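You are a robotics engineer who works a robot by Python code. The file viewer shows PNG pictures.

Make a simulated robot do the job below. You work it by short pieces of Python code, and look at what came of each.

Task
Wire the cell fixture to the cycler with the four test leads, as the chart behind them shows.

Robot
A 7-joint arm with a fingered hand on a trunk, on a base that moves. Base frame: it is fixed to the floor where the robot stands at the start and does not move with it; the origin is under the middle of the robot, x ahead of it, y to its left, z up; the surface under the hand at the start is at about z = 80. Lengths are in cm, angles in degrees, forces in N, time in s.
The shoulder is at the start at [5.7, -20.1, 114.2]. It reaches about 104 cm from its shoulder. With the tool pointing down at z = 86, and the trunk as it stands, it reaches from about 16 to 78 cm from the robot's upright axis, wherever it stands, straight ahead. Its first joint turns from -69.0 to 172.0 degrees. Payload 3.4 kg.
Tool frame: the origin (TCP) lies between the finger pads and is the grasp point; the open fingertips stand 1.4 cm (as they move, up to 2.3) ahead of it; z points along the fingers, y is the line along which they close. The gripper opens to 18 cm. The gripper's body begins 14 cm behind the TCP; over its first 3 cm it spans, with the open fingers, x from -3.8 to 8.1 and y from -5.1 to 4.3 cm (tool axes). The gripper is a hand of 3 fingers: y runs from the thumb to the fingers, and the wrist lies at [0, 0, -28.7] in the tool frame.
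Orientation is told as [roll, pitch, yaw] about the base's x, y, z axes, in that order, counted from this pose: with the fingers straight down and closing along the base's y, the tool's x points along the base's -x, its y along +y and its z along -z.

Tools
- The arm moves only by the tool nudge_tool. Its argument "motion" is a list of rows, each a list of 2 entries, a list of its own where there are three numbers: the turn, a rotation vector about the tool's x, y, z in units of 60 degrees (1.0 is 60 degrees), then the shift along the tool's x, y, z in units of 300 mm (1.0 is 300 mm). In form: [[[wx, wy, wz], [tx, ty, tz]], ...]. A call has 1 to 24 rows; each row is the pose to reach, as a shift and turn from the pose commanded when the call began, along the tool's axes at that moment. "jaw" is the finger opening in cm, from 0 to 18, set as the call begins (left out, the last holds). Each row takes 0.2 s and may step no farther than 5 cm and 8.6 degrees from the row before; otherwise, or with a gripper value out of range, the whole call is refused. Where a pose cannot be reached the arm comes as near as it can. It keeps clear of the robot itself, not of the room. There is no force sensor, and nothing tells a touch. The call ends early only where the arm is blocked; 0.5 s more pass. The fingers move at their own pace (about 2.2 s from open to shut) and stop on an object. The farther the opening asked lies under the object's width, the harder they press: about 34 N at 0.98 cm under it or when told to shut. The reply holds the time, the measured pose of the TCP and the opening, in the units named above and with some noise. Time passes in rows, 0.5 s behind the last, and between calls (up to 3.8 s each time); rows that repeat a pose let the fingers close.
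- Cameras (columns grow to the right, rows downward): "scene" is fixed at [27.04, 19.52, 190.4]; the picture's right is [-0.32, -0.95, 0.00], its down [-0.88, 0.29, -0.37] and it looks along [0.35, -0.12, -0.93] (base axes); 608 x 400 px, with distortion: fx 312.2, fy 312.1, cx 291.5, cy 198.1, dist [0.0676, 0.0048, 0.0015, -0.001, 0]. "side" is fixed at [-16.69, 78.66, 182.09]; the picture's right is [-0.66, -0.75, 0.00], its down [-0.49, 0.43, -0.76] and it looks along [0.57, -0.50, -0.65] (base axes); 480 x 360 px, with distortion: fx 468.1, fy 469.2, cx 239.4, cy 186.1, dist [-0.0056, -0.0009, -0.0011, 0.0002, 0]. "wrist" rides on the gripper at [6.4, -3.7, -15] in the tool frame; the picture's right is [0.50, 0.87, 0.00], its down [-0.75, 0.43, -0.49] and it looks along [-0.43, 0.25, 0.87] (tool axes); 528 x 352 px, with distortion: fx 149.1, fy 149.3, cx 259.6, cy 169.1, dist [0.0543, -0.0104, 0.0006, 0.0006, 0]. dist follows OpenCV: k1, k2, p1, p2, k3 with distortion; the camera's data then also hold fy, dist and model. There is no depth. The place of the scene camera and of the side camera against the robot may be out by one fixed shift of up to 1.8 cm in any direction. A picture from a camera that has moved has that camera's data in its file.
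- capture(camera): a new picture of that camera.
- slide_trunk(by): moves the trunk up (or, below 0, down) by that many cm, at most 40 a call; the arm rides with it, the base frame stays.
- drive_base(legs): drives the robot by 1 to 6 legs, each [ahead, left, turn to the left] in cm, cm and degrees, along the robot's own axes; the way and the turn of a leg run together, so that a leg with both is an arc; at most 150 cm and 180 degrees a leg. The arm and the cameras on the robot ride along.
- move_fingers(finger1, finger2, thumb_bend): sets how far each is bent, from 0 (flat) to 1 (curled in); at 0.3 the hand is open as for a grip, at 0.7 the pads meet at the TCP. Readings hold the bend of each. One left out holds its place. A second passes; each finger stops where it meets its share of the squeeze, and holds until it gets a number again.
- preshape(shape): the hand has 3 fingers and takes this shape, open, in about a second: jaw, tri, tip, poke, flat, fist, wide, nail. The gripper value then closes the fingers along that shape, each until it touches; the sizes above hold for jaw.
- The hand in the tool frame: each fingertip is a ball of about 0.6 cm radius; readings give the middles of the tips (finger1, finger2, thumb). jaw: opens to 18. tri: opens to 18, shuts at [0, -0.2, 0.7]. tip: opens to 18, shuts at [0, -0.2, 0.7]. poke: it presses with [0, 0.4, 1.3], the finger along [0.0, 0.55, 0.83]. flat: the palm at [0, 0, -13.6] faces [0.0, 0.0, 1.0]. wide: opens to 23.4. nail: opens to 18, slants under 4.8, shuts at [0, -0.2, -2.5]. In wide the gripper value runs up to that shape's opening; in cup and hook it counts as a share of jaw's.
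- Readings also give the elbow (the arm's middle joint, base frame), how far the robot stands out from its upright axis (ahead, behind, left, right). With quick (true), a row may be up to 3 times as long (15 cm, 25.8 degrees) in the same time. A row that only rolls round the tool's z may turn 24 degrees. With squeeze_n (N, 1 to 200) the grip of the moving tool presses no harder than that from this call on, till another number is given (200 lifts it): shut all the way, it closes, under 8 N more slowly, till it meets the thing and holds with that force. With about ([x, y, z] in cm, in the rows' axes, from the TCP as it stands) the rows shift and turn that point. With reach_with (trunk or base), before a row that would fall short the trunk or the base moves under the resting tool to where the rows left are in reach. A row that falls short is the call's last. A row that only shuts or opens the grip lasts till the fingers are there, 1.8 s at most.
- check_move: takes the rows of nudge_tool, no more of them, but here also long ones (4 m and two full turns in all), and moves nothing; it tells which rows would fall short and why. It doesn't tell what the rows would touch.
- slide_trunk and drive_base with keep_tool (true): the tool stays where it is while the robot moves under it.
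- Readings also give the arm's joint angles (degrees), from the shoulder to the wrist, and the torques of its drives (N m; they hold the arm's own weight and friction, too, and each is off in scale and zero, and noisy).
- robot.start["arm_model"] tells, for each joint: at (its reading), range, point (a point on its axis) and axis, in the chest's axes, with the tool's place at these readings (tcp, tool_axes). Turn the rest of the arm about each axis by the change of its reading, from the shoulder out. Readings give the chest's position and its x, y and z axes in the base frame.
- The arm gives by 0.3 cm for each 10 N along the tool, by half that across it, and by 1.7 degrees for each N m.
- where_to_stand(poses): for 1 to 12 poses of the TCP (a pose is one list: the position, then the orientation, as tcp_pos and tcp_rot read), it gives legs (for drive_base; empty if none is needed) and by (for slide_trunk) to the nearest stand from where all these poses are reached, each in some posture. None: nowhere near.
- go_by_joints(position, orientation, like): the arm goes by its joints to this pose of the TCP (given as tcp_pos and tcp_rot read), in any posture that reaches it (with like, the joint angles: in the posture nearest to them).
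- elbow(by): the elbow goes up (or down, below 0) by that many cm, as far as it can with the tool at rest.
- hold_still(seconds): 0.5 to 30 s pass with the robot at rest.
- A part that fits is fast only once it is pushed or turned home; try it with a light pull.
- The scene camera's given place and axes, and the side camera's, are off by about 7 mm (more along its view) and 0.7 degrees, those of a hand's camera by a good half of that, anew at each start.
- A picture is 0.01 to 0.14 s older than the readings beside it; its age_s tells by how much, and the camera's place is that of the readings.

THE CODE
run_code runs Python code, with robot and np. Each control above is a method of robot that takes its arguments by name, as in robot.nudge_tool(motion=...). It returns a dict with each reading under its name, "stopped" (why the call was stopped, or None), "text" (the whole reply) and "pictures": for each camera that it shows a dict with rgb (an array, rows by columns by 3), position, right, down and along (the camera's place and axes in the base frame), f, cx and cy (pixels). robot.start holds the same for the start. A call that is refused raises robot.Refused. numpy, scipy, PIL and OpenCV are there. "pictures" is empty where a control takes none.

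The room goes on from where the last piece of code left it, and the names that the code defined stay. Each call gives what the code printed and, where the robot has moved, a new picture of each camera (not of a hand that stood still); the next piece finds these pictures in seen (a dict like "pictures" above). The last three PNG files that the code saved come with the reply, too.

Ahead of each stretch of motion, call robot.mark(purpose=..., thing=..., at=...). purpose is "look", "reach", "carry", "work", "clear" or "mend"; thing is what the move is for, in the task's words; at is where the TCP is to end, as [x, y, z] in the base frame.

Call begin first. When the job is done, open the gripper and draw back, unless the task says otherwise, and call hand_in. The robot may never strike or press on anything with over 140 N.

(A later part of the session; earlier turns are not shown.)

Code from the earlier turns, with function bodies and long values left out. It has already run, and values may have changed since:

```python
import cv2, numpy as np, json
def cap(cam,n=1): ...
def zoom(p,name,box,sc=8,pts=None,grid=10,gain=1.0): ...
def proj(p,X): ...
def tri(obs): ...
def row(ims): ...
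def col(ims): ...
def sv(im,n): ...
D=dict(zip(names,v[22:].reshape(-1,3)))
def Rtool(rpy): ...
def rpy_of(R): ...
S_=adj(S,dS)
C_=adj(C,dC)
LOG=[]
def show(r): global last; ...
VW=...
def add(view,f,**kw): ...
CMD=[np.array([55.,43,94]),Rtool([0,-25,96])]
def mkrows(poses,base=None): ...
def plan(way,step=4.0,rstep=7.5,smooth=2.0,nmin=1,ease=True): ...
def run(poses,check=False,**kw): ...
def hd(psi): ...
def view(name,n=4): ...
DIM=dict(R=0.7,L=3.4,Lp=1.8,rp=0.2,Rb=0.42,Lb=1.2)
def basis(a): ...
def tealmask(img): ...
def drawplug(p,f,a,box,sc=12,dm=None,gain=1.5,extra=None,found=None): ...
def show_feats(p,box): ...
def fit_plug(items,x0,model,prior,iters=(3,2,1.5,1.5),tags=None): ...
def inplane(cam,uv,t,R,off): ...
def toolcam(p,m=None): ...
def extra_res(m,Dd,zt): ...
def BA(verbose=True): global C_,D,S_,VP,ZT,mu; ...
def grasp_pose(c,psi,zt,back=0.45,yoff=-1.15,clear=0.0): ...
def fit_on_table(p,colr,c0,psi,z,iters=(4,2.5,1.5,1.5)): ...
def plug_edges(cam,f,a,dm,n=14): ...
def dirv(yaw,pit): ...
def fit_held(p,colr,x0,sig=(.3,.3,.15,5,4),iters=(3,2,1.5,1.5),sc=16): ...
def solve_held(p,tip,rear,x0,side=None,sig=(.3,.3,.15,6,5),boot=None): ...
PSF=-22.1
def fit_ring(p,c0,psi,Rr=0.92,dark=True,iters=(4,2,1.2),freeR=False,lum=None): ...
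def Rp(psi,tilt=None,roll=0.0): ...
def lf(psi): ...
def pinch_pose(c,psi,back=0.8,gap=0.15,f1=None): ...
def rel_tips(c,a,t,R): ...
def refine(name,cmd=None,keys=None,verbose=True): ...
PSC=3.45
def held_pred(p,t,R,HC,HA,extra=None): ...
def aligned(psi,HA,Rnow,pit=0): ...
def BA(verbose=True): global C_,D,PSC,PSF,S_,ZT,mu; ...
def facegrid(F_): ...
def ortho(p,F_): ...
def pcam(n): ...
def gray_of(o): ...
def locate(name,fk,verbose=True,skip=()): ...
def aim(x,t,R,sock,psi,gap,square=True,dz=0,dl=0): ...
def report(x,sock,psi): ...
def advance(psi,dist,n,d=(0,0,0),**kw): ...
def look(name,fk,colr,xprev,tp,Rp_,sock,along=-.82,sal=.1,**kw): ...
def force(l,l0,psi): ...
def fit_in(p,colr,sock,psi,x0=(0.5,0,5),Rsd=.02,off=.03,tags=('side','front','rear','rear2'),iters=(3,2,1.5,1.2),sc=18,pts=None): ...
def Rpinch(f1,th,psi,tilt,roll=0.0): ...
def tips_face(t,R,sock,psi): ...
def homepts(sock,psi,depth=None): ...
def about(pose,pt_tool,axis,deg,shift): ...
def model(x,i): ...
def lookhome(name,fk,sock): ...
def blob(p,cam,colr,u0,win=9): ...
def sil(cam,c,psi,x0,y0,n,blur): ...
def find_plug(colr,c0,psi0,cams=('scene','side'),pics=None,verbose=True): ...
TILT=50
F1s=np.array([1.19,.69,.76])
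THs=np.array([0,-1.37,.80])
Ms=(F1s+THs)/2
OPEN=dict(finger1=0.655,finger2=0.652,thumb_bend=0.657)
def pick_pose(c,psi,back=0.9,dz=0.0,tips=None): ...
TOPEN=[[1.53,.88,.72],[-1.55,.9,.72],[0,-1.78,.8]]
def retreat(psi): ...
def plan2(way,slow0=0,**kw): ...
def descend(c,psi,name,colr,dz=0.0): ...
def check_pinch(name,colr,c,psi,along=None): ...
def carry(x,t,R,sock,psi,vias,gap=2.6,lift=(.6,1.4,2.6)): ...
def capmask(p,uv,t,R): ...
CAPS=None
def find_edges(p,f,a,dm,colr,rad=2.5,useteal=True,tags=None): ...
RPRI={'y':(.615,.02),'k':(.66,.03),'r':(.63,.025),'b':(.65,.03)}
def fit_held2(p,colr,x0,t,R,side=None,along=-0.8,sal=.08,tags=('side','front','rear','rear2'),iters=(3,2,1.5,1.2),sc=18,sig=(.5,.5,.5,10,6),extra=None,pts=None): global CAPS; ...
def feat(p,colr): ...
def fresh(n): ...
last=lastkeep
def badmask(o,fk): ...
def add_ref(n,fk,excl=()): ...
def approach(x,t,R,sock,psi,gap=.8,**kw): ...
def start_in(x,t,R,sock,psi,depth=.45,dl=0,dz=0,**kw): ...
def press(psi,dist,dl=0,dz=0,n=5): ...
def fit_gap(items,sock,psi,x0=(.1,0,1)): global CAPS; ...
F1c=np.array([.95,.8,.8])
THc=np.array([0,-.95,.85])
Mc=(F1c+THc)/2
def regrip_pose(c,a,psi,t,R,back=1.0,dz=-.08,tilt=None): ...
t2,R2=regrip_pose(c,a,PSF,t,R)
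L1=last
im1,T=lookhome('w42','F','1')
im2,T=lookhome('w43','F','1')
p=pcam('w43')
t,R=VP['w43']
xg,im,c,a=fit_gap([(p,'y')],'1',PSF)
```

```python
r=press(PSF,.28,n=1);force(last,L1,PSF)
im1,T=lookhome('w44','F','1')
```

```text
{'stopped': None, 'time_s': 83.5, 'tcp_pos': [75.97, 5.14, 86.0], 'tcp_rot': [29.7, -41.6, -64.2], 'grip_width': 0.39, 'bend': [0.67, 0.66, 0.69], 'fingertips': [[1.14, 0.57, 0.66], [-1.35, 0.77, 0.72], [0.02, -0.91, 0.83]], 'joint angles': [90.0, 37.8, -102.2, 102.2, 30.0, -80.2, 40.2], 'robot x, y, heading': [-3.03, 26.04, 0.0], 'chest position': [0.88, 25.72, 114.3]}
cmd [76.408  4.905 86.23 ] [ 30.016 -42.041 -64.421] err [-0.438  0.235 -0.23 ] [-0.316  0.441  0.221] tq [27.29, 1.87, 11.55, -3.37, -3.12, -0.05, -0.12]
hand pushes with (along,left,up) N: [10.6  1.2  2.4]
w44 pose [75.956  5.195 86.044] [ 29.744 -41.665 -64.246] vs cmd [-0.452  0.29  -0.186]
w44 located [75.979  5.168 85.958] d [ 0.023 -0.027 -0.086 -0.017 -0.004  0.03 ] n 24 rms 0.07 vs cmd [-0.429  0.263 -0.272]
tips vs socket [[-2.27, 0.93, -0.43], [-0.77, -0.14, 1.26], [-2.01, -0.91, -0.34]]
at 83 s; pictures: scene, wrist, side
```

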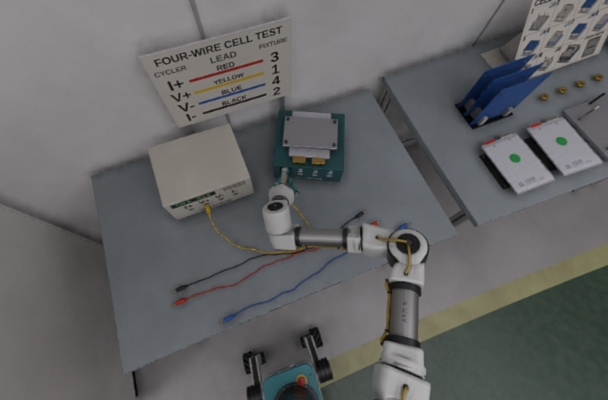

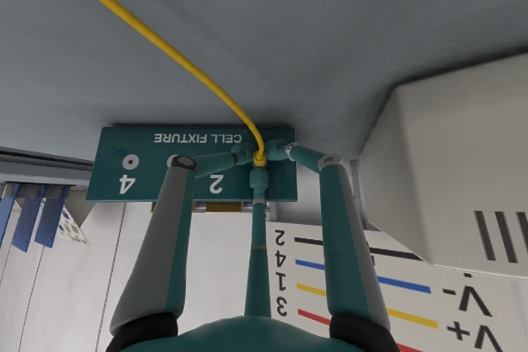

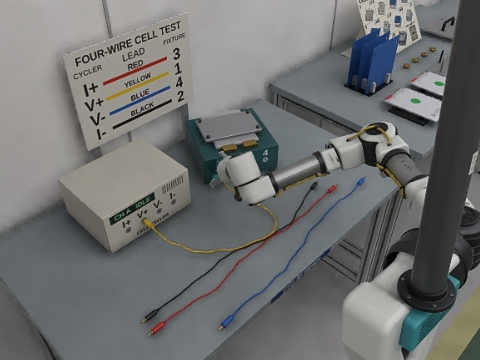

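```python
r=advance(PSF,-.78,2);force(last,L1,PSF)
im1,T=lookhome('w45','F','1')
robot.mark(purpose='clear',thing='yellow plug in fixture socket 1',at=(CMD[0]-hd(PSF)*2.2+[0,0,5]).round(1).tolist())
r=show(robot.move_fingers(**OPEN))
def backoff(psi):
    b=(CMD[0].copy(),CMD[1].copy())
    return run(plan([about(b,Ms,lf(psi),0,-hd(psi)*.6+[0,0,1.3]),about(b,Ms,lf(psi),8,-hd(psi)*1.8+[0,0,5.5])],step=2.2,rstep=6,smooth=.5))
r=backoff(PSF)
view('w46');p=locate('w46','F');t,R=VP['w46']
xg,im,c,a=fit_gap([(p,'y')],'1',PSF);sv(im,'a.png')
```

```text
{'stopped': None, 'time_s': 84.6, 'tcp_pos': [75.84, 5.1, 86.08], 'tcp_rot': [30.0, -41.8, -64.6], 'grip_width': 0.31, 'bend': [0.67, 0.67, 0.7], 'fingertips': [[1.04, 0.67, 0.71], [-0.61, 1.62, 0.64], [0.0, -0.77, 0.77]], 'joint angles': [89.9, 37.9, -102.1, 103.0, 29.5, -80.9, 40.6], 'robot x, y, heading': [-3.02, 26.04, 0.0], 'chest position': [1.13, 25.62, 114.36]}
cmd [75.686  5.201 86.23 ] [ 30.016 -42.041 -64.421] err [ 0.154 -0.101 -0.15 ] [-0.016  0.241 -0.179] tq [27.5, -1.18, 11.74, 1.09, -2.56, -0.1, -0.1]
hand pushes with (along,left,up) N: [-1.6  0.5  6.7]
w45 pose [75.751  5.167 86.005] [ 29.991 -41.791 -64.537] vs cmd [ 0.065 -0.034 -0.225]
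w45 located [75.831  5.175 85.901] d [ 0.079  0.008 -0.104 -0.033 -0.008  0.023] n 23 rms 0.06 vs cmd [ 0.145 -0.026 -0.329]
tips vs socket [[-2.28, 0.92, -0.41], [-1.1, 0.91, 1.09], [-2.14, -0.85, -0.29]]
{'stopped': None, 'time_s': 85.8, 'tcp_pos': [75.81, 5.28, 86.2], 'tcp_rot': [30.1, -41.7, -64.5], 'grip_width': 1.65, 'bend': [0.65, 0.65, 0.64], 'fingertips': [[1.59, 0.87, 0.71], [-1.57, 0.93, 0.74], [-0.02, -1.73, 0.62]], 'joint angles': [89.9, 37.9, -102.0, 103.1, 29.6, -80.9, 40.6], 'robot x, y, heading': [-3.04, 26.05, 0.0], 'chest position': [1.05, 25.56, 114.5]}
{'stopped': None, 'time_s': 87.1, 'tcp_pos': [74.08, 6.07, 91.86], 'tcp_rot': [23.3, -36.0, -60.0], 'grip_width': 1.59, 'bend': [0.65, 0.65, 0.65], 'fingertips': [[1.59, 0.87, 0.71], [-1.47, 0.86, 0.69], [-0.02, -1.73, 0.62]], 'joint angles': [96.2, 38.2, -96.8, 105.1, 45.0, -85.5, 33.6], 'robot x, y, heading': [-3.03, 26.04, 0.0], 'chest position': [1.04, 25.57, 114.52]}
cmd [74.154  5.83  91.742] [ 23.399 -35.907 -60.25 ] err [-0.074  0.24   0.118] [-0.099 -0.093  0.25 ] tq [23.5, -1.25, 9.58, -0.4, -1.06, -0.1, -0.07]
w46 pose [74.08   6.134 91.797] [ 23.276 -36.044 -60.05 ] vs cmd [-0.074  0.304  0.055]
w46 located [74.147  6.103 91.722] d [ 0.067 -0.03  -0.075  0.017 -0.051 -0.005] n 20 rms 0.04 vs cmd [-0.007  0.274 -0.02 ]
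GAP,yaw,pitch,R,off [ 0.445 -0.13  -0.509  0.667 -0.    -0.001] sd [0.069 0.458 0.829 0.01  0.014 0.02 ] n 57 cost 13.4
at 87 s; pictures: scene, wrist, side, a.png
```

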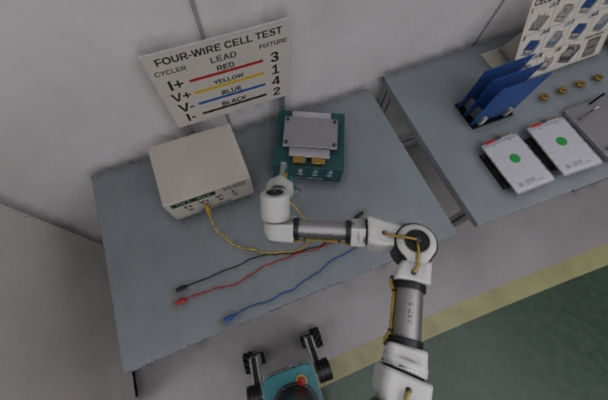

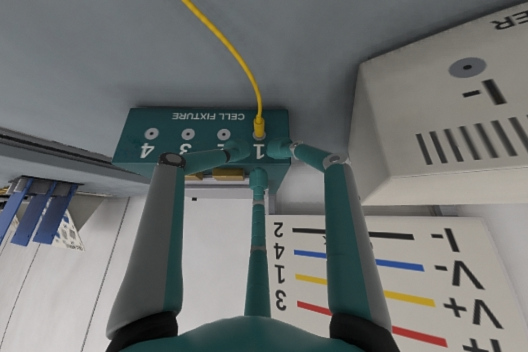

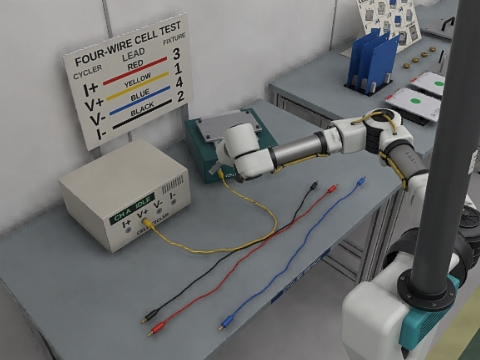

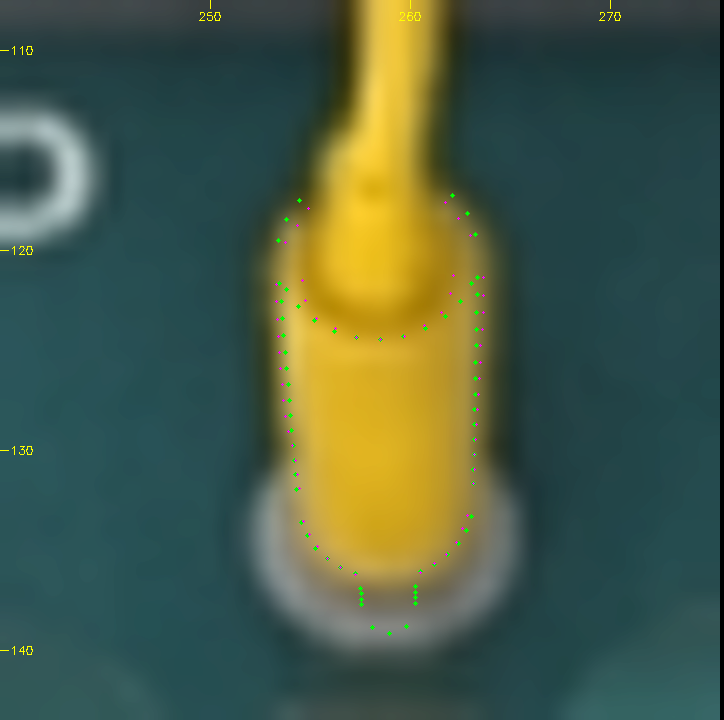

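```python
print(RPRI, Ms, Mc, list(VW.keys()))
sS=cap('side',8);sC=cap('scene',8)
def fx(cam,p): return dict(cam,rgb=p['rgb'],fl=p['fl'])
ims=[]
for cam,p in((S_,sS),(C_,sC)):
    q=fx(cam,p);r_=[]
    for sock,psi in(('V+',PSC),('1',PSF)):
        u=proj(q,D[sock]-hd(psi)*1.5)[0]
        r_.append(drawplug(q,D[sock],hd(psi),(u[0]-18,u[1]-14,u[0]+18,u[1]+14),18,gain=1.3))
    ims.append(row(r_))
sv(col(ims),'a.png')
sv(cv2.resize(sC['rgb'],None,fx=2,fy=2,interpolation=cv2.INTER_CUBIC),'b.png')
sv(cv2.resize(sS['rgb'],None,fx=2.5,fy=2.5,interpolation=cv2.INTER_CUBIC),'c.png')
```

```text
{'y': (0.655, 0.025), 'k': (0.67, 0.03), 'r': (0.66, 0.025), 'b': (0.66, 0.03)} [ 0.595 -0.34   0.78 ] [ 0.475 -0.075  0.825] ['w0', 'w0b', 'w1', 'w2', 'w3', 'w4', 'w5', 'w6', 'w7', 'w8', 'w9', 'w10', 'w11', 'w12', 'w13', 'w14', 'w15', 'w16', 'w17', 'w18', 'w19', 'w20', 'w21', 'w22', 'w23', 'w24', 'w25', 'w26', 'w27', 'w28', 'w29', 'w30', 'w31', 'w32', 'w33', 'w34', 'w35', 'w36', 'w37', 'w38', 'w39', 'w40', 'w41', 'w42', 'w43', 'w44', 'w45', 'w46']
at 87 s; pictures: a.png, b.png, c.png
```

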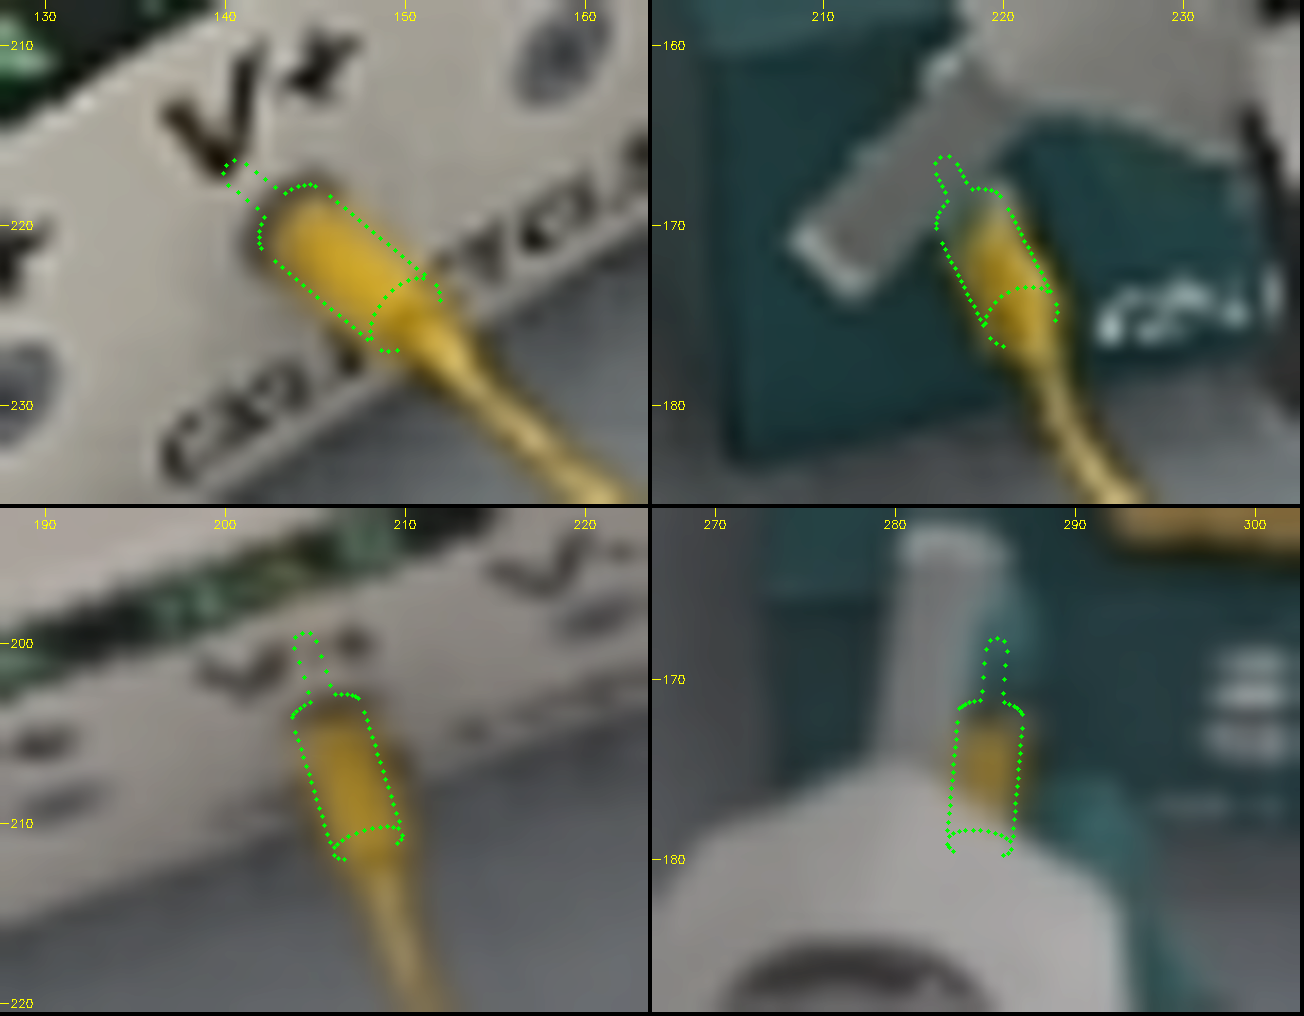

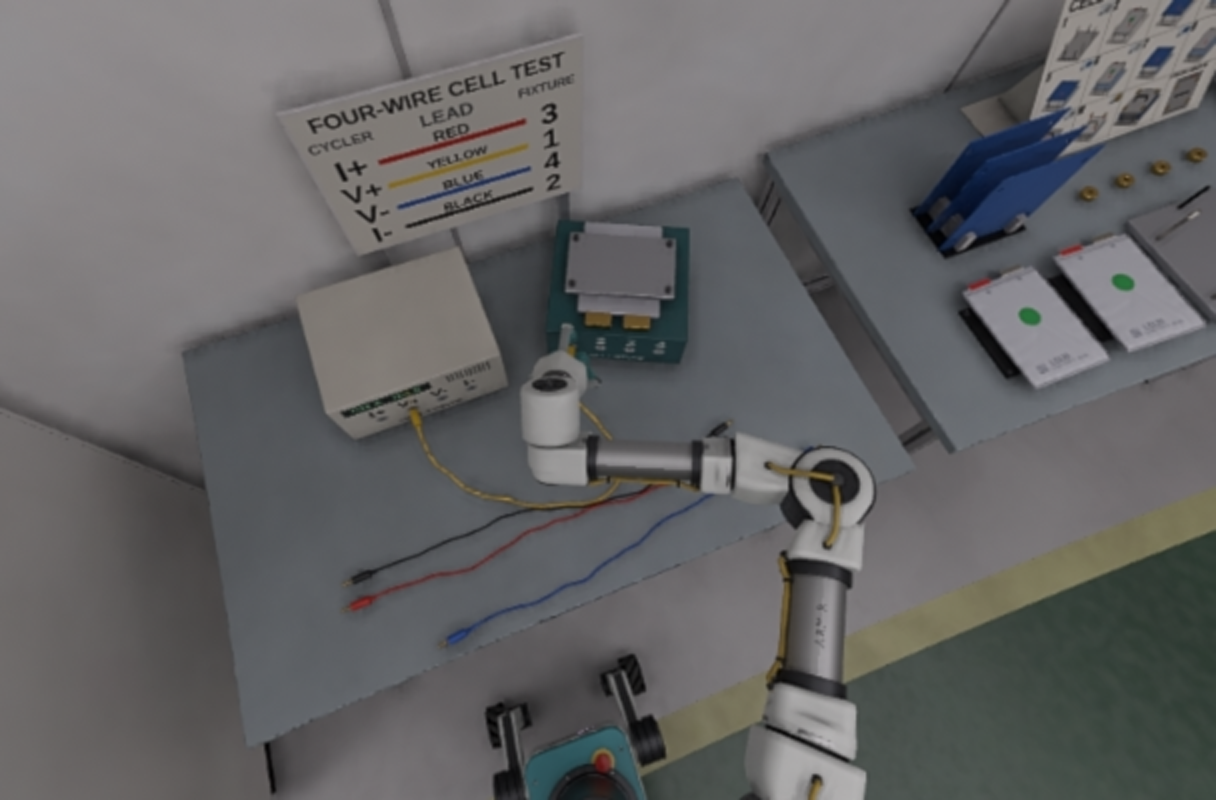

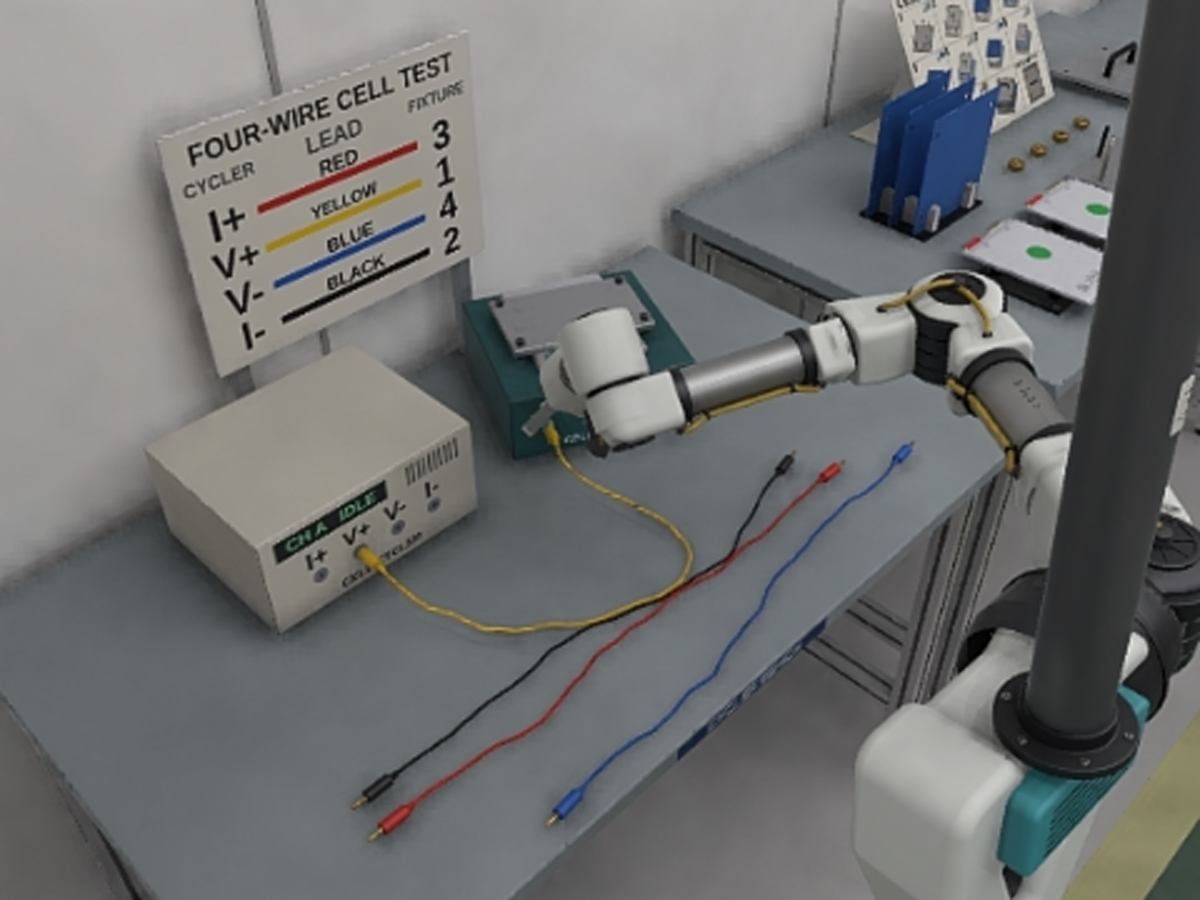

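```python
ims=[]
for n in ['w24','w25','w26','w27','w28']:
    t,R=(VP.get(n) or VW[n][1:]);print(n,t,rpy_of(R),n in VP)
for n in ['w40','w41','w42','w43','w44','w45','w46']:
    t,R=(VP.get(n) or VW[n][1:]);print(n,t,rpy_of(R),n in VP)
for n,sock,psi in(('w26','V+',PSC),('w27','V+',PSC),('w46','1',PSF)):
    p=fresh(n);t,R=(VP.get(n) or VW[n][1:]);u=proj(p,D[sock]-hd(psi)*1.5)[0]
    ims.append(col([zoom(p,None,(u[0]-16,u[1]-16,u[0]+16,u[1]+18),14,gain=1.4),drawplug(p,D[sock],hd(psi),(u[0]-16,u[1]-16,u[0]+16,u[1]+18),14,gain=1.4)]))
sv(row(ims),'a.png')
p=fresh('w46');sv(zoom(p,None,(0,0,528,352),2.5,gain=1.3,grid=50),'b.png')
```

```text
w24 [70.841 35.271 86.239] [ 18.024 -31.39  -31.755] True
w25 [71.963 35.232 85.947] [ 21.528 -35.29  -33.584] True
w26 [71.978 35.261 86.077] [ 21.81  -35.673 -33.762] True
w27 [69.95  35.085 89.482] [ 16.734 -28.984 -31.204] True
w28 [72.209 35.289 86.379] [ 27.513 -39.677 -37.569] True
w40 [75.757  5.156 86.486] [ 27.116 -39.945 -71.98 ] True
w41 [75.125  5.574 86.202] [ 30.102 -41.799 -64.427] True
w42 [75.279  5.321 86.098] [ 29.873 -41.695 -64.393] True
w43 [75.777  5.186 86.02 ] [ 29.71  -41.624 -64.227] True
w44 [75.979  5.168 85.958] [ 29.739 -41.682 -64.213] True
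w45 [75.831  5.175 85.901] [ 29.982 -41.824 -64.508] True
w46 [74.147  6.103 91.722] [ 23.342 -36.055 -60.094] True
at 87 s; pictures: a.png, b.png
```

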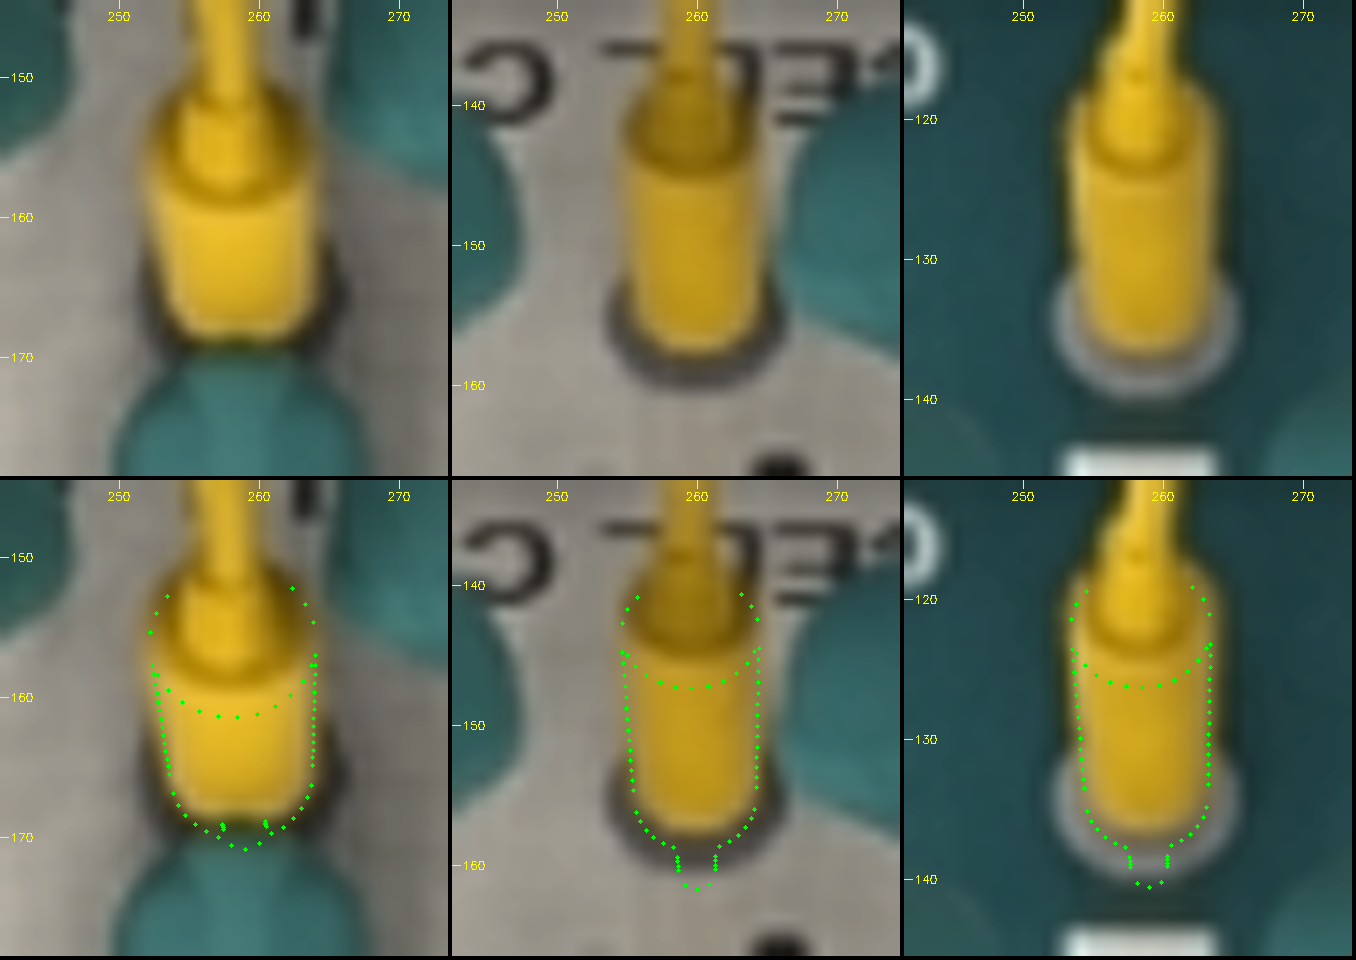

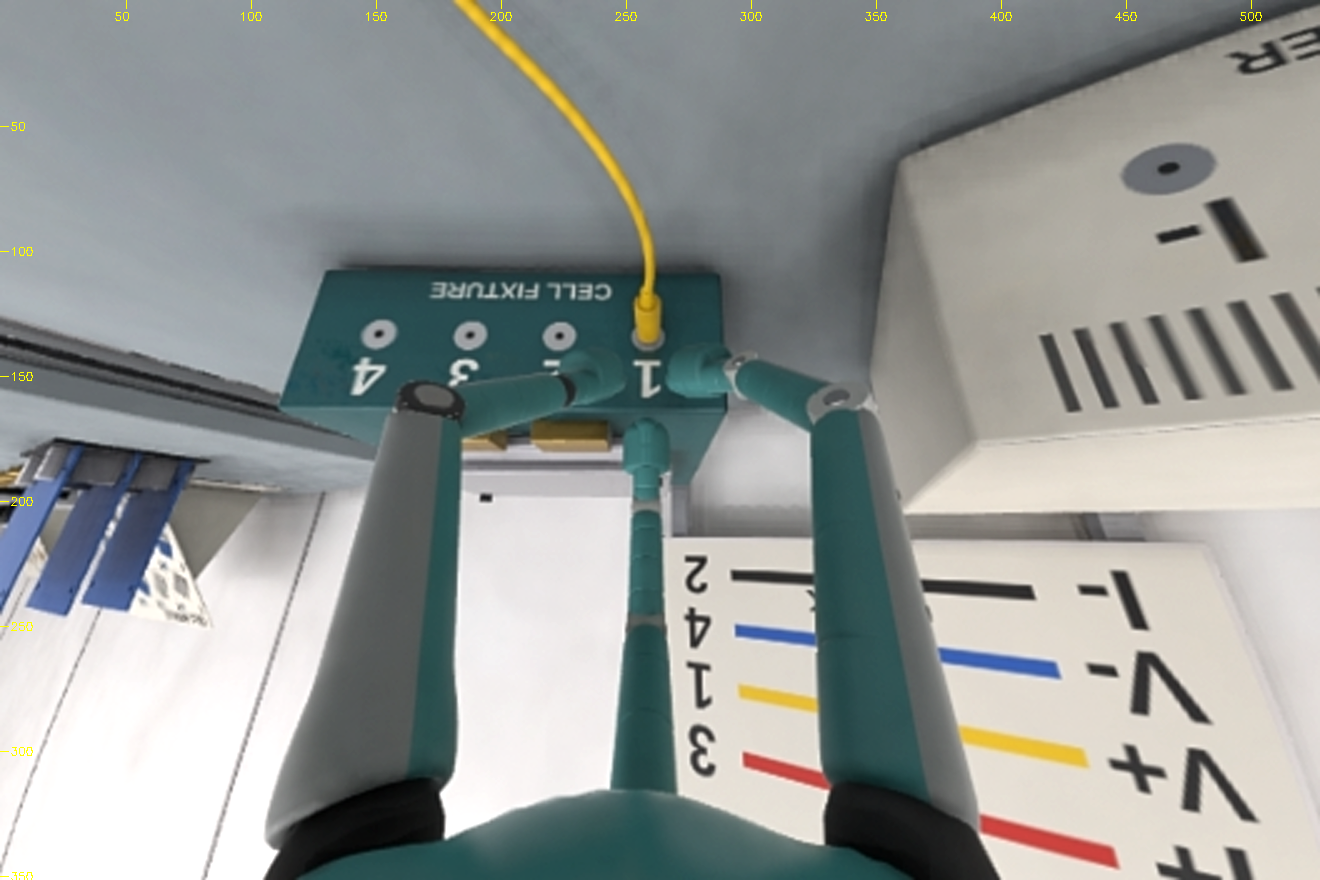

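```python
for i,l in enumerate(LOG):
    if l['time_s']>35:
        T=np.array(l['fingertips']);R_=Rtool(l['tcp_rot']);W_=T@R_.T+np.array(l['tcp_pos'])
        print(i,round(l['time_s'],1),l['bend'],T[0],T[2],'sep %.2f'%np.linalg.norm(T[0]-T[2]),'mid',((W_[0]+W_[2])/2).round(2),np.round(l['tcp_rot'],0))
print(F1c,THc,Mc)
```

```text
18 36.1 [0.68, 0.67, 0.66] [1.13 0.4  0.81] [ 0.   -1.66  0.74] sep 2.35 mid [67.67 35.12 85.62] [  8. -39. -24.]
19 37.4 [0.68, 0.67, 0.66] [1.13 0.4  0.81] [ 0.   -1.66  0.74] sep 2.35 mid [70.21 35.21 85.64] [  6. -36. -27.]
20 38.7 [0.68, 0.67, 0.66] [1.27 0.25 0.77] [ 0.   -1.66  0.74] sep 2.29 mid [71.19 35.36 85.62] [  6. -36. -27.]
21 39.9 [0.7, 0.68, 0.67] [0.28 0.62 0.63] [-0.03 -1.46  0.83] sep 2.11 mid [72.28 35.49 85.94] [  6. -36. -27.]
22 41.2 [0.66, 0.69, 0.64] [1.15 1.14 0.72] [ 0.01 -1.98  0.89] sep 3.33 mid [72.21 35.64 85.64] [  6. -36. -27.]
23 42.5 [0.65, 0.68, 0.65] [1.49 0.9  0.67] [ 0.   -1.78  0.85] sep 3.07 mid [69.29 34.95 85.7 ] [ 18. -32. -32.]
24 43.5 [0.66, 0.63, 0.65] [1.28 0.72 0.8 ] [ 0.   -1.78  0.85] sep 2.81 mid [69.37 34.78 85.64] [ 18. -32. -32.]
25 44.2 [0.66, 0.63, 0.65] [1.28 0.72 0.8 ] [ 0.   -1.78  0.85] sep 2.81 mid [69.85 34.92 85.32] [ 18. -32. -32.]
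26 45.6 [0.7, 0.63, 0.69] [0.66 0.3  0.69] [ 0.   -0.67  0.57] sep 1.18 mid [70.07 35.12 85.76] [ 18. -32. -32.]
27 46.6 [0.67, 0.63, 0.66] [1.17 0.62 0.73] [ 0.04 -1.51  0.73] sep 2.41 mid [69.87 35.02 85.42] [ 18. -32. -32.]
28 47.4 [0.67, 0.63, 0.66] [1.08 0.59 0.72] [ 0.04 -1.51  0.73] sep 2.34 mid [69.74 35.02 85.04] [ 18. -32. -32.]
29 48.6 [0.68, 0.63, 0.69] [0.82 0.47 0.82] [-0.04 -0.82  0.73] sep 1.55 mid [69.97 35.16 85.18] [ 18. -32. -32.]
30 50.0 [0.68, 0.63, 0.69] [0.79 0.59 0.67] [ 0.01 -0.91  0.71] sep 1.69 mid [70.87 35.22 85.46] [ 18. -31. -32.]
31 51.4 [0.67, 0.64, 0.69] [1.07 0.53 0.72] [ 0.02 -0.95  0.72] sep 1.81 mid [72.04 35.2  85.13] [ 22. -35. -34.]
32 52.8 [0.65, 0.63, 0.64] [1.51 0.89 0.83] [ 0.01 -2.13  0.8 ] sep 3.37 mid [71.81 35.03 84.89] [ 22. -36. -34.]
33 54.1 [0.65, 0.63, 0.64] [1.47 0.85 0.67] [ 0.05 -2.08  0.79] sep 3.26 mid [69.6 34.8 88.5] [ 16. -29. -31.]
34 55.0 [0.65, 0.67, 0.64] [1.56 0.92 0.73] [ 0.   -2.03  0.79] sep 3.34 mid [69.62 34.87 88.49] [ 16. -29. -31.]
35 56.4 [0.65, 0.67, 0.64] [1.56 0.92 0.73] [ 0.   -2.03  0.79] sep 3.34 mid [72.17 35.2  85.32] [ 27. -40. -37.]
36 57.4 [0.67, 0.66, 0.69] [0.95 0.86 0.81] [-0.05 -0.85  0.85] sep 1.98 mid [72.41 35.29 85.5 ] [ 27. -40. -37.]
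37 58.4 [0.67, 0.67, 0.69] [1.04 0.8  0.81] [ 0.   -0.98  0.78] sep 2.06 mid [72.43 35.41 85.33] [ 27. -40. -37.]
38 59.2 [0.67, 0.66, 0.69] [0.93 0.94 0.81] [ 0.02 -0.96  0.71] sep 2.11 mid [72.33 35.39 85.39] [ 27. -40. -38.]
39 60.3 [0.65, 0.65, 0.65] [1.66 0.93 0.69] [ 0.   -1.77  0.7 ] sep 3.17 mid [71.87 35.25 85.3 ] [ 28. -40. -38.]
40 64.9 [0.65, 0.65, 0.65] [1.43 0.87 0.79] [ 0.   -1.77  0.7 ] sep 3.00 mid [ 63.69 -25.98  85.49] [  30.  -42. -116.]
41 66.3 [0.65, 0.65, 0.65] [1.5  0.88 0.69] [ 0.02 -1.74  0.72] sep 3.01 mid [ 63.94 -26.98  80.66] [  30.  -42. -114.]
42 67.3 [0.68, 0.65, 0.67] [0.91 0.67 0.6 ] [-0.01 -1.52  0.84] sep 2.39 mid [ 63.85 -27.19  80.87] [  30.  -42. -114.]
43 71.9 [0.67, 0.65, 0.69] [1.07 0.57 0.73] [-0.02 -1.43  0.99] sep 2.29 mid [72.1   6.92 85.3 ] [ 31. -43. -62.]
44 73.1 [0.67, 0.65, 0.7] [1.07 0.57 0.73] [ 0.03 -1.38  1.13] sep 2.25 mid [73.79  6.07 85.54] [ 28. -40. -69.]
45 74.2 [0.67, 0.65, 0.7] [1.27 0.61 0.73] [ 0.03 -1.38  1.13] sep 2.38 mid [74.63  5.82 85.53] [ 27. -40. -72.]
46 74.9 [0.67, 0.65, 0.7] [1.2  0.49 0.72] [ 0.02 -1.42  1.18] sep 2.29 mid [74.79  5.64 85.52] [ 27. -40. -72.]
47 75.7 [0.68, 0.65, 0.7] [0.8  0.83 0.56] [ 0.01 -1.12  1.1 ] sep 2.17 mid [74.95  5.79 85.82] [ 27. -40. -72.]
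48 77.1 [0.68, 0.65, 0.7] [0.99 0.51 0.46] [-0.06 -1.18  1.15] sep 2.11 mid [75.91  5.22 85.68] [ 27. -40. -72.]
49 77.6 [0.68, 0.65, 0.7] [1.01 0.56 0.63] [-0.06 -1.18  1.15] sep 2.11 mid [75.91  5.1  85.66] [ 27. -40. -72.]
50 78.9 [0.65, 0.65, 0.65] [1.65 0.9  0.56] [ 0.02 -2.37  1.04] sep 3.69 mid [75.51  4.97 85.21] [ 27. -40. -72.]
51 79.9 [0.65, 0.65, 0.65] [1.61 0.9  0.71] [ 0.01 -1.9   0.73] sep 3.22 mid [74.92  5.62 85.09] [ 30. -42. -64.]
52 80.5 [0.65, 0.65, 0.65] [1.61 0.9  0.71] [-0.01 -1.82  0.72] sep 3.17 mid [75.35  5.23 85.19] [ 30. -42. -65.]
53 81.5 [0.67, 0.66, 0.69] [1.   0.95 0.71] [ 0.02 -0.91  0.83] sep 2.11 mid [75.64  5.31 85.38] [ 30. -42. -64.]
54 82.7 [0.67, 0.66, 0.69] [1.07 0.67 0.65] [ 0.02 -0.91  0.83] sep 1.91 mid [76.02  5.23 85.17] [ 30. -42. -64.]
55 83.5 [0.67, 0.66, 0.69] [1.14 0.57 0.66] [ 0.02 -0.91  0.83] sep 1.86 mid [76.19  5.19 85.07] [ 30. -42. -64.]
56 84.6 [0.67, 0.67, 0.7] [1.04 0.67 0.71] [ 0.   -0.77  0.77] sep 1.78 mid [76.16  5.19 85.24] [ 30. -42. -65.]
57 85.8 [0.65, 0.65, 0.64] [1.59 0.87 0.71] [-0.02 -1.73  0.62] sep 3.06 mid [75.75  5.32 85.09] [ 30. -42. -64.]
58 87.1 [0.65, 0.65, 0.65] [1.59 0.87 0.71] [-0.02 -1.73  0.62] sep 3.06 mid [73.88  6.16 90.77] [ 23. -36. -60.]
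[0.95 0.8  0.8 ] [ 0.   -0.95  0.85] [ 0.475 -0.075  0.825]
at 87 s; pictures: none, as the robot has not moved
```

```python
SIDE0=sS
force(LOG[30],LOG[29],PSC);force(LOG[31],LOG[29],PSC)
t,R=VP['w46']
Mb=np.array([.38,-.1,.78])
sh=D['1']-hd(PSF)*3.43+[0,0,-.06]
w=sh-hd(PSF)*.8+[0,0,0.0];t2=w-R@Mb
cm=CMD[0]+(t2-t)
print(cm,(np.array(TOPEN)@R.T+t2-sh)@np.array([hd(PSF),lf(PSF),[0,0,1]]).T)
robot.mark(purpose='reach',thing='yellow test lead, plug in fixture socket 1',at=cm.tolist())
r=run(plan([(cm+[0,0,2.0]-hd(PSF)*.1,CMD[1].copy()),(cm,CMD[1].copy())],step=2.2,rstep=5,smooth=.5),squeeze_n=34)
im,T=lookhome('w47','F','1')
sS=cap('side',6);q=fx(S_,sS);u=proj(q,D['1']-hd(PSF)*2.5)[0]
sv(row([im,zoom(q,None,(u[0]-20,u[1]-20,u[0]+20,u[1]+20),16,gain=1.3)]),'a.png')
```

```text
hand pushes with (along,left,up) N: [5.5 0.  0.1]
hand pushes with (along,left,up) N: [3.2 1.1 2. ]
[74.017  5.738 86.205] [[-1.204  1.422 -0.318]
 [ 0.771 -0.087  1.501]
 [-1.179 -1.648 -0.329]]
{'stopped': None, 'time_s': 88.6, 'tcp_pos': [74.01, 5.99, 86.18], 'tcp_rot': [23.4, -36.1, -60.2], 'grip_width': 1.59, 'bend': [0.65, 0.65, 0.65], 'fingertips': [[1.59, 0.87, 0.71], [-1.68, 0.93, 0.85], [-0.02, -1.73, 0.62]], 'joint angles': [92.1, 38.1, -99.8, 104.0, 40.0, -82.0, 36.8], 'robot x, y, heading': [-3.03, 26.04, 0.0], 'chest position': [1.11, 25.74, 114.3]}
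cmd [74.017  5.738 86.205] [ 23.399 -35.907 -60.25 ] err [-0.007  0.252 -0.025] [ 0.001 -0.193  0.05 ] tq [21.92, 0.74, 9.19, 0.51, -0.86, 0.01, -0.08]
w47 pose [73.988  6.009 86.103] [ 23.457 -36.084 -60.252] vs cmd [-0.029  0.271 -0.102]
w47 located [74.013  5.946 86.024] d [ 0.025 -0.063 -0.079 -0.014 -0.002  0.027] n 12 rms 0.03 vs cmd [-0.004  0.207 -0.18 ]
tips vs socket [[-4.65, 1.38, -0.57], [-2.45, -0.19, 1.27], [-4.67, -1.67, -0.39]]
at 89 s; pictures: scene, wrist, side, a.png
```

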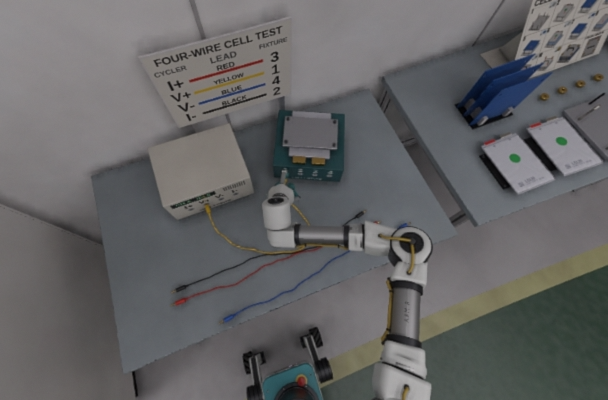

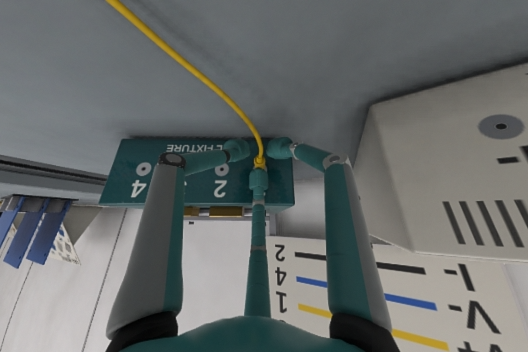

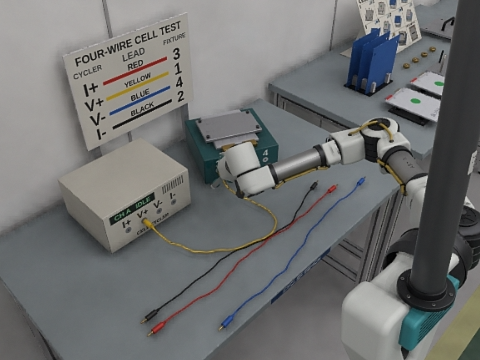

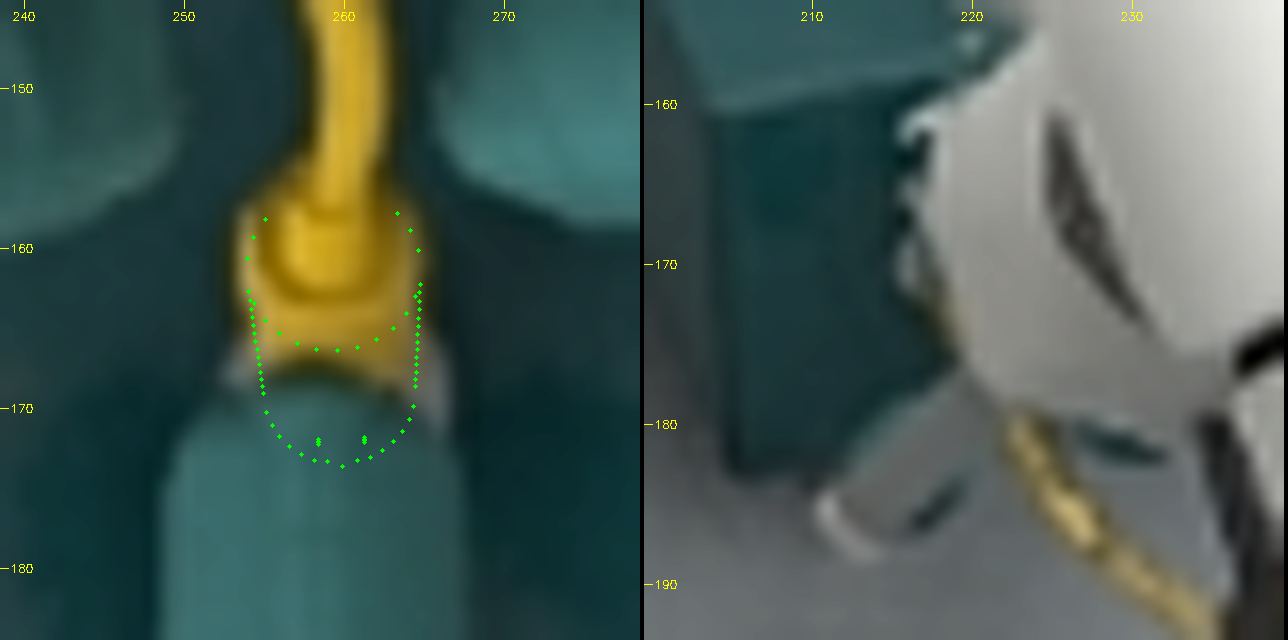

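```python
def prof(p,x0,x1,y0,y1):
    g=p['fl'][y0:y1,x0:x1].mean(1);return g
pa,pb=fresh('w46'),fresh('w47')
for p,x0,x1,y0,y1 in((pa,258,260,112,142),(pb,258,261,153,170)):
    g=prof(p,x0,x1,y0,y1)
    print([(y0+i,int(v[0]),int(v[1]),int(v[2])) for i,v in enumerate(g)])
B_=np.array([hd(PSF),lf(PSF),[0,0,1]])
for ua,ub in(((258.6,124.0),(259,163.2)),((258.3,117),(259.3,157.7))):
    X=tri([(pa,ua),(pb,ub)]);print(X);X=X[0] if isinstance(X,tuple) else X;print((X-D['1'])@B_.T)
ims=[]
for n in('w42','w44','w45','w46','w47'):
    p=fresh(n);u=proj(p,D['1']-hd(PSF)*2.5)[0];ims.append(drawplug(p,D['1'],hd(PSF),(u[0]-11,u[1]-16,u[0]+11,u[1]+16),12,gain=1.3))
sv(row(ims),'a.png')
```

```text
[(112, 154, 130, 47), (113, 156, 132, 44), (114, 157, 132, 40), (115, 159, 132, 36), (116, 155, 126, 27), (117, 145, 116, 14), (118, 158, 128, 24), (119, 157, 126, 20), (120, 155, 125, 18), (121, 154, 124, 20), (122, 151, 121, 23), (123, 132, 102, 12), (124, 128, 99, 13), (125, 147, 118, 31), (126, 143, 114, 24), (127, 144, 115, 22), (128, 145, 116, 21), (129, 146, 117, 21), (130, 148, 119, 22), (131, 147, 118, 21), (132, 144, 115, 19), (133, 141, 112, 18), (134, 137, 109, 19), (135, 133, 107, 28), (136, 126, 106, 50), (137, 88, 77, 50), (138, 78, 75, 67), (139, 86, 89, 86), (140, 54, 61, 58), (141, 31, 44, 40)]
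[(153, 118, 100, 31), (154, 127, 106, 31), (155, 138, 114, 32), (156, 141, 115, 28), (157, 139, 111, 20), (158, 132, 103, 7), (159, 153, 123, 23), (160, 153, 123, 22), (161, 153, 123, 24), (162, 145, 116, 24), (163, 118, 90, 5), (164, 136, 108, 26), (165, 135, 109, 31), (166, 115, 96, 31), (167, 65, 59, 17), (168, 32, 42, 22), (169, 34, 56, 48)]
(array([75.557,  5.461, 85.602]), [array([-0.3,  0. ]), array([ 0.3, -0. ])])
[-2.832 -0.01   0.192]
(array([74.552,  5.89 , 85.32 ]), [array([ 0., -0.]), array([-0.,  0.])])
[-3.925  0.006 -0.09 ]
at 89 s; pictures: a.png
```

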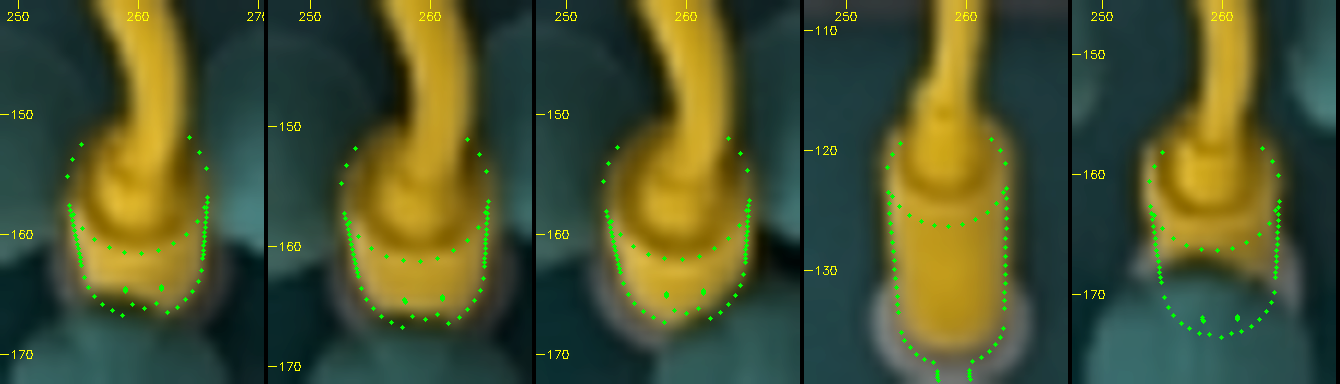

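```python
t,R=VP['w47'];B_=np.array([hd(PSF),lf(PSF),[0,0,1]])
m=(t+R@Mb-D['1'])@B_.T;print(m)
d=(np.array([-3.85,0,-.12])-m)@B_
robot.mark(purpose='work',thing='yellow test lead, press plug home in socket 1',at=(CMD[0]+d+hd(PSF)*.9).tolist())
r=run([(CMD[0]+d,CMD[1].copy())])
r=show(robot.move_fingers(finger1=.74,finger2=.63,thumb_bend=.74));L0=last
im,T=lookhome('w48','F','1');print('sep',np.linalg.norm(T[0]-T[2]))
sv(im,'a.png')
```

```text
[-4.201 -0.06  -0.22 ]
{'stopped': None, 'time_s': 89.6, 'tcp_pos': [74.3, 5.92, 86.08], 'tcp_rot': [23.2, -35.9, -60.2], 'grip_width': 1.59, 'bend': [0.65, 0.65, 0.65], 'fingertips': [[1.59, 0.87, 0.71], [-1.51, 0.78, 0.64], [-0.02, -1.73, 0.62]], 'joint angles': [92.1, 38.0, -99.6, 103.3, 40.3, -81.7, 36.2], 'robot x, y, heading': [-3.04, 26.04, 0.0], 'chest position': [1.13, 25.74, 114.29]}
cmd [74.365  5.66  86.305] [ 23.399 -35.907 -60.25 ] err [-0.065  0.26  -0.225] [-0.199  0.007  0.05 ] tq [22.49, -0.67, 9.54, 0.31, -1.12, 0.1, -0.18]
{'stopped': None, 'time_s': 90.6, 'tcp_pos': [74.18, 5.67, 85.91], 'tcp_rot': [23.1, -35.8, -60.0], 'grip_width': 0.0, 'bend': [0.7, 0.62, 0.71], 'fingertips': [[0.6, 0.73, 0.48], [-1.97, 1.24, 0.74], [-0.03, -0.27, 0.57]], 'joint angles': [92.0, 38.1, -99.7, 103.5, 40.2, -81.7, 36.4], 'robot x, y, heading': [-3.04, 26.04, 0.0], 'chest position': [1.14, 25.74, 114.29]}
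w48 pose [74.097  5.777 85.888] [ 23.054 -35.912 -59.941] vs cmd [-0.268  0.117 -0.416]
w48 located [74.189  5.814 85.814] d [ 0.092  0.037 -0.074  0.016 -0.034  0.005] n 23 rms 0.06 vs cmd [-0.176  0.154 -0.491]
tips vs socket [[-4.02, 0.72, -0.07], [-2.0, -0.11, 1.4], [-3.93, -0.46, -0.09]]
sep 1.185326959112967
at 91 s; pictures: scene, wrist, side, a.png
```

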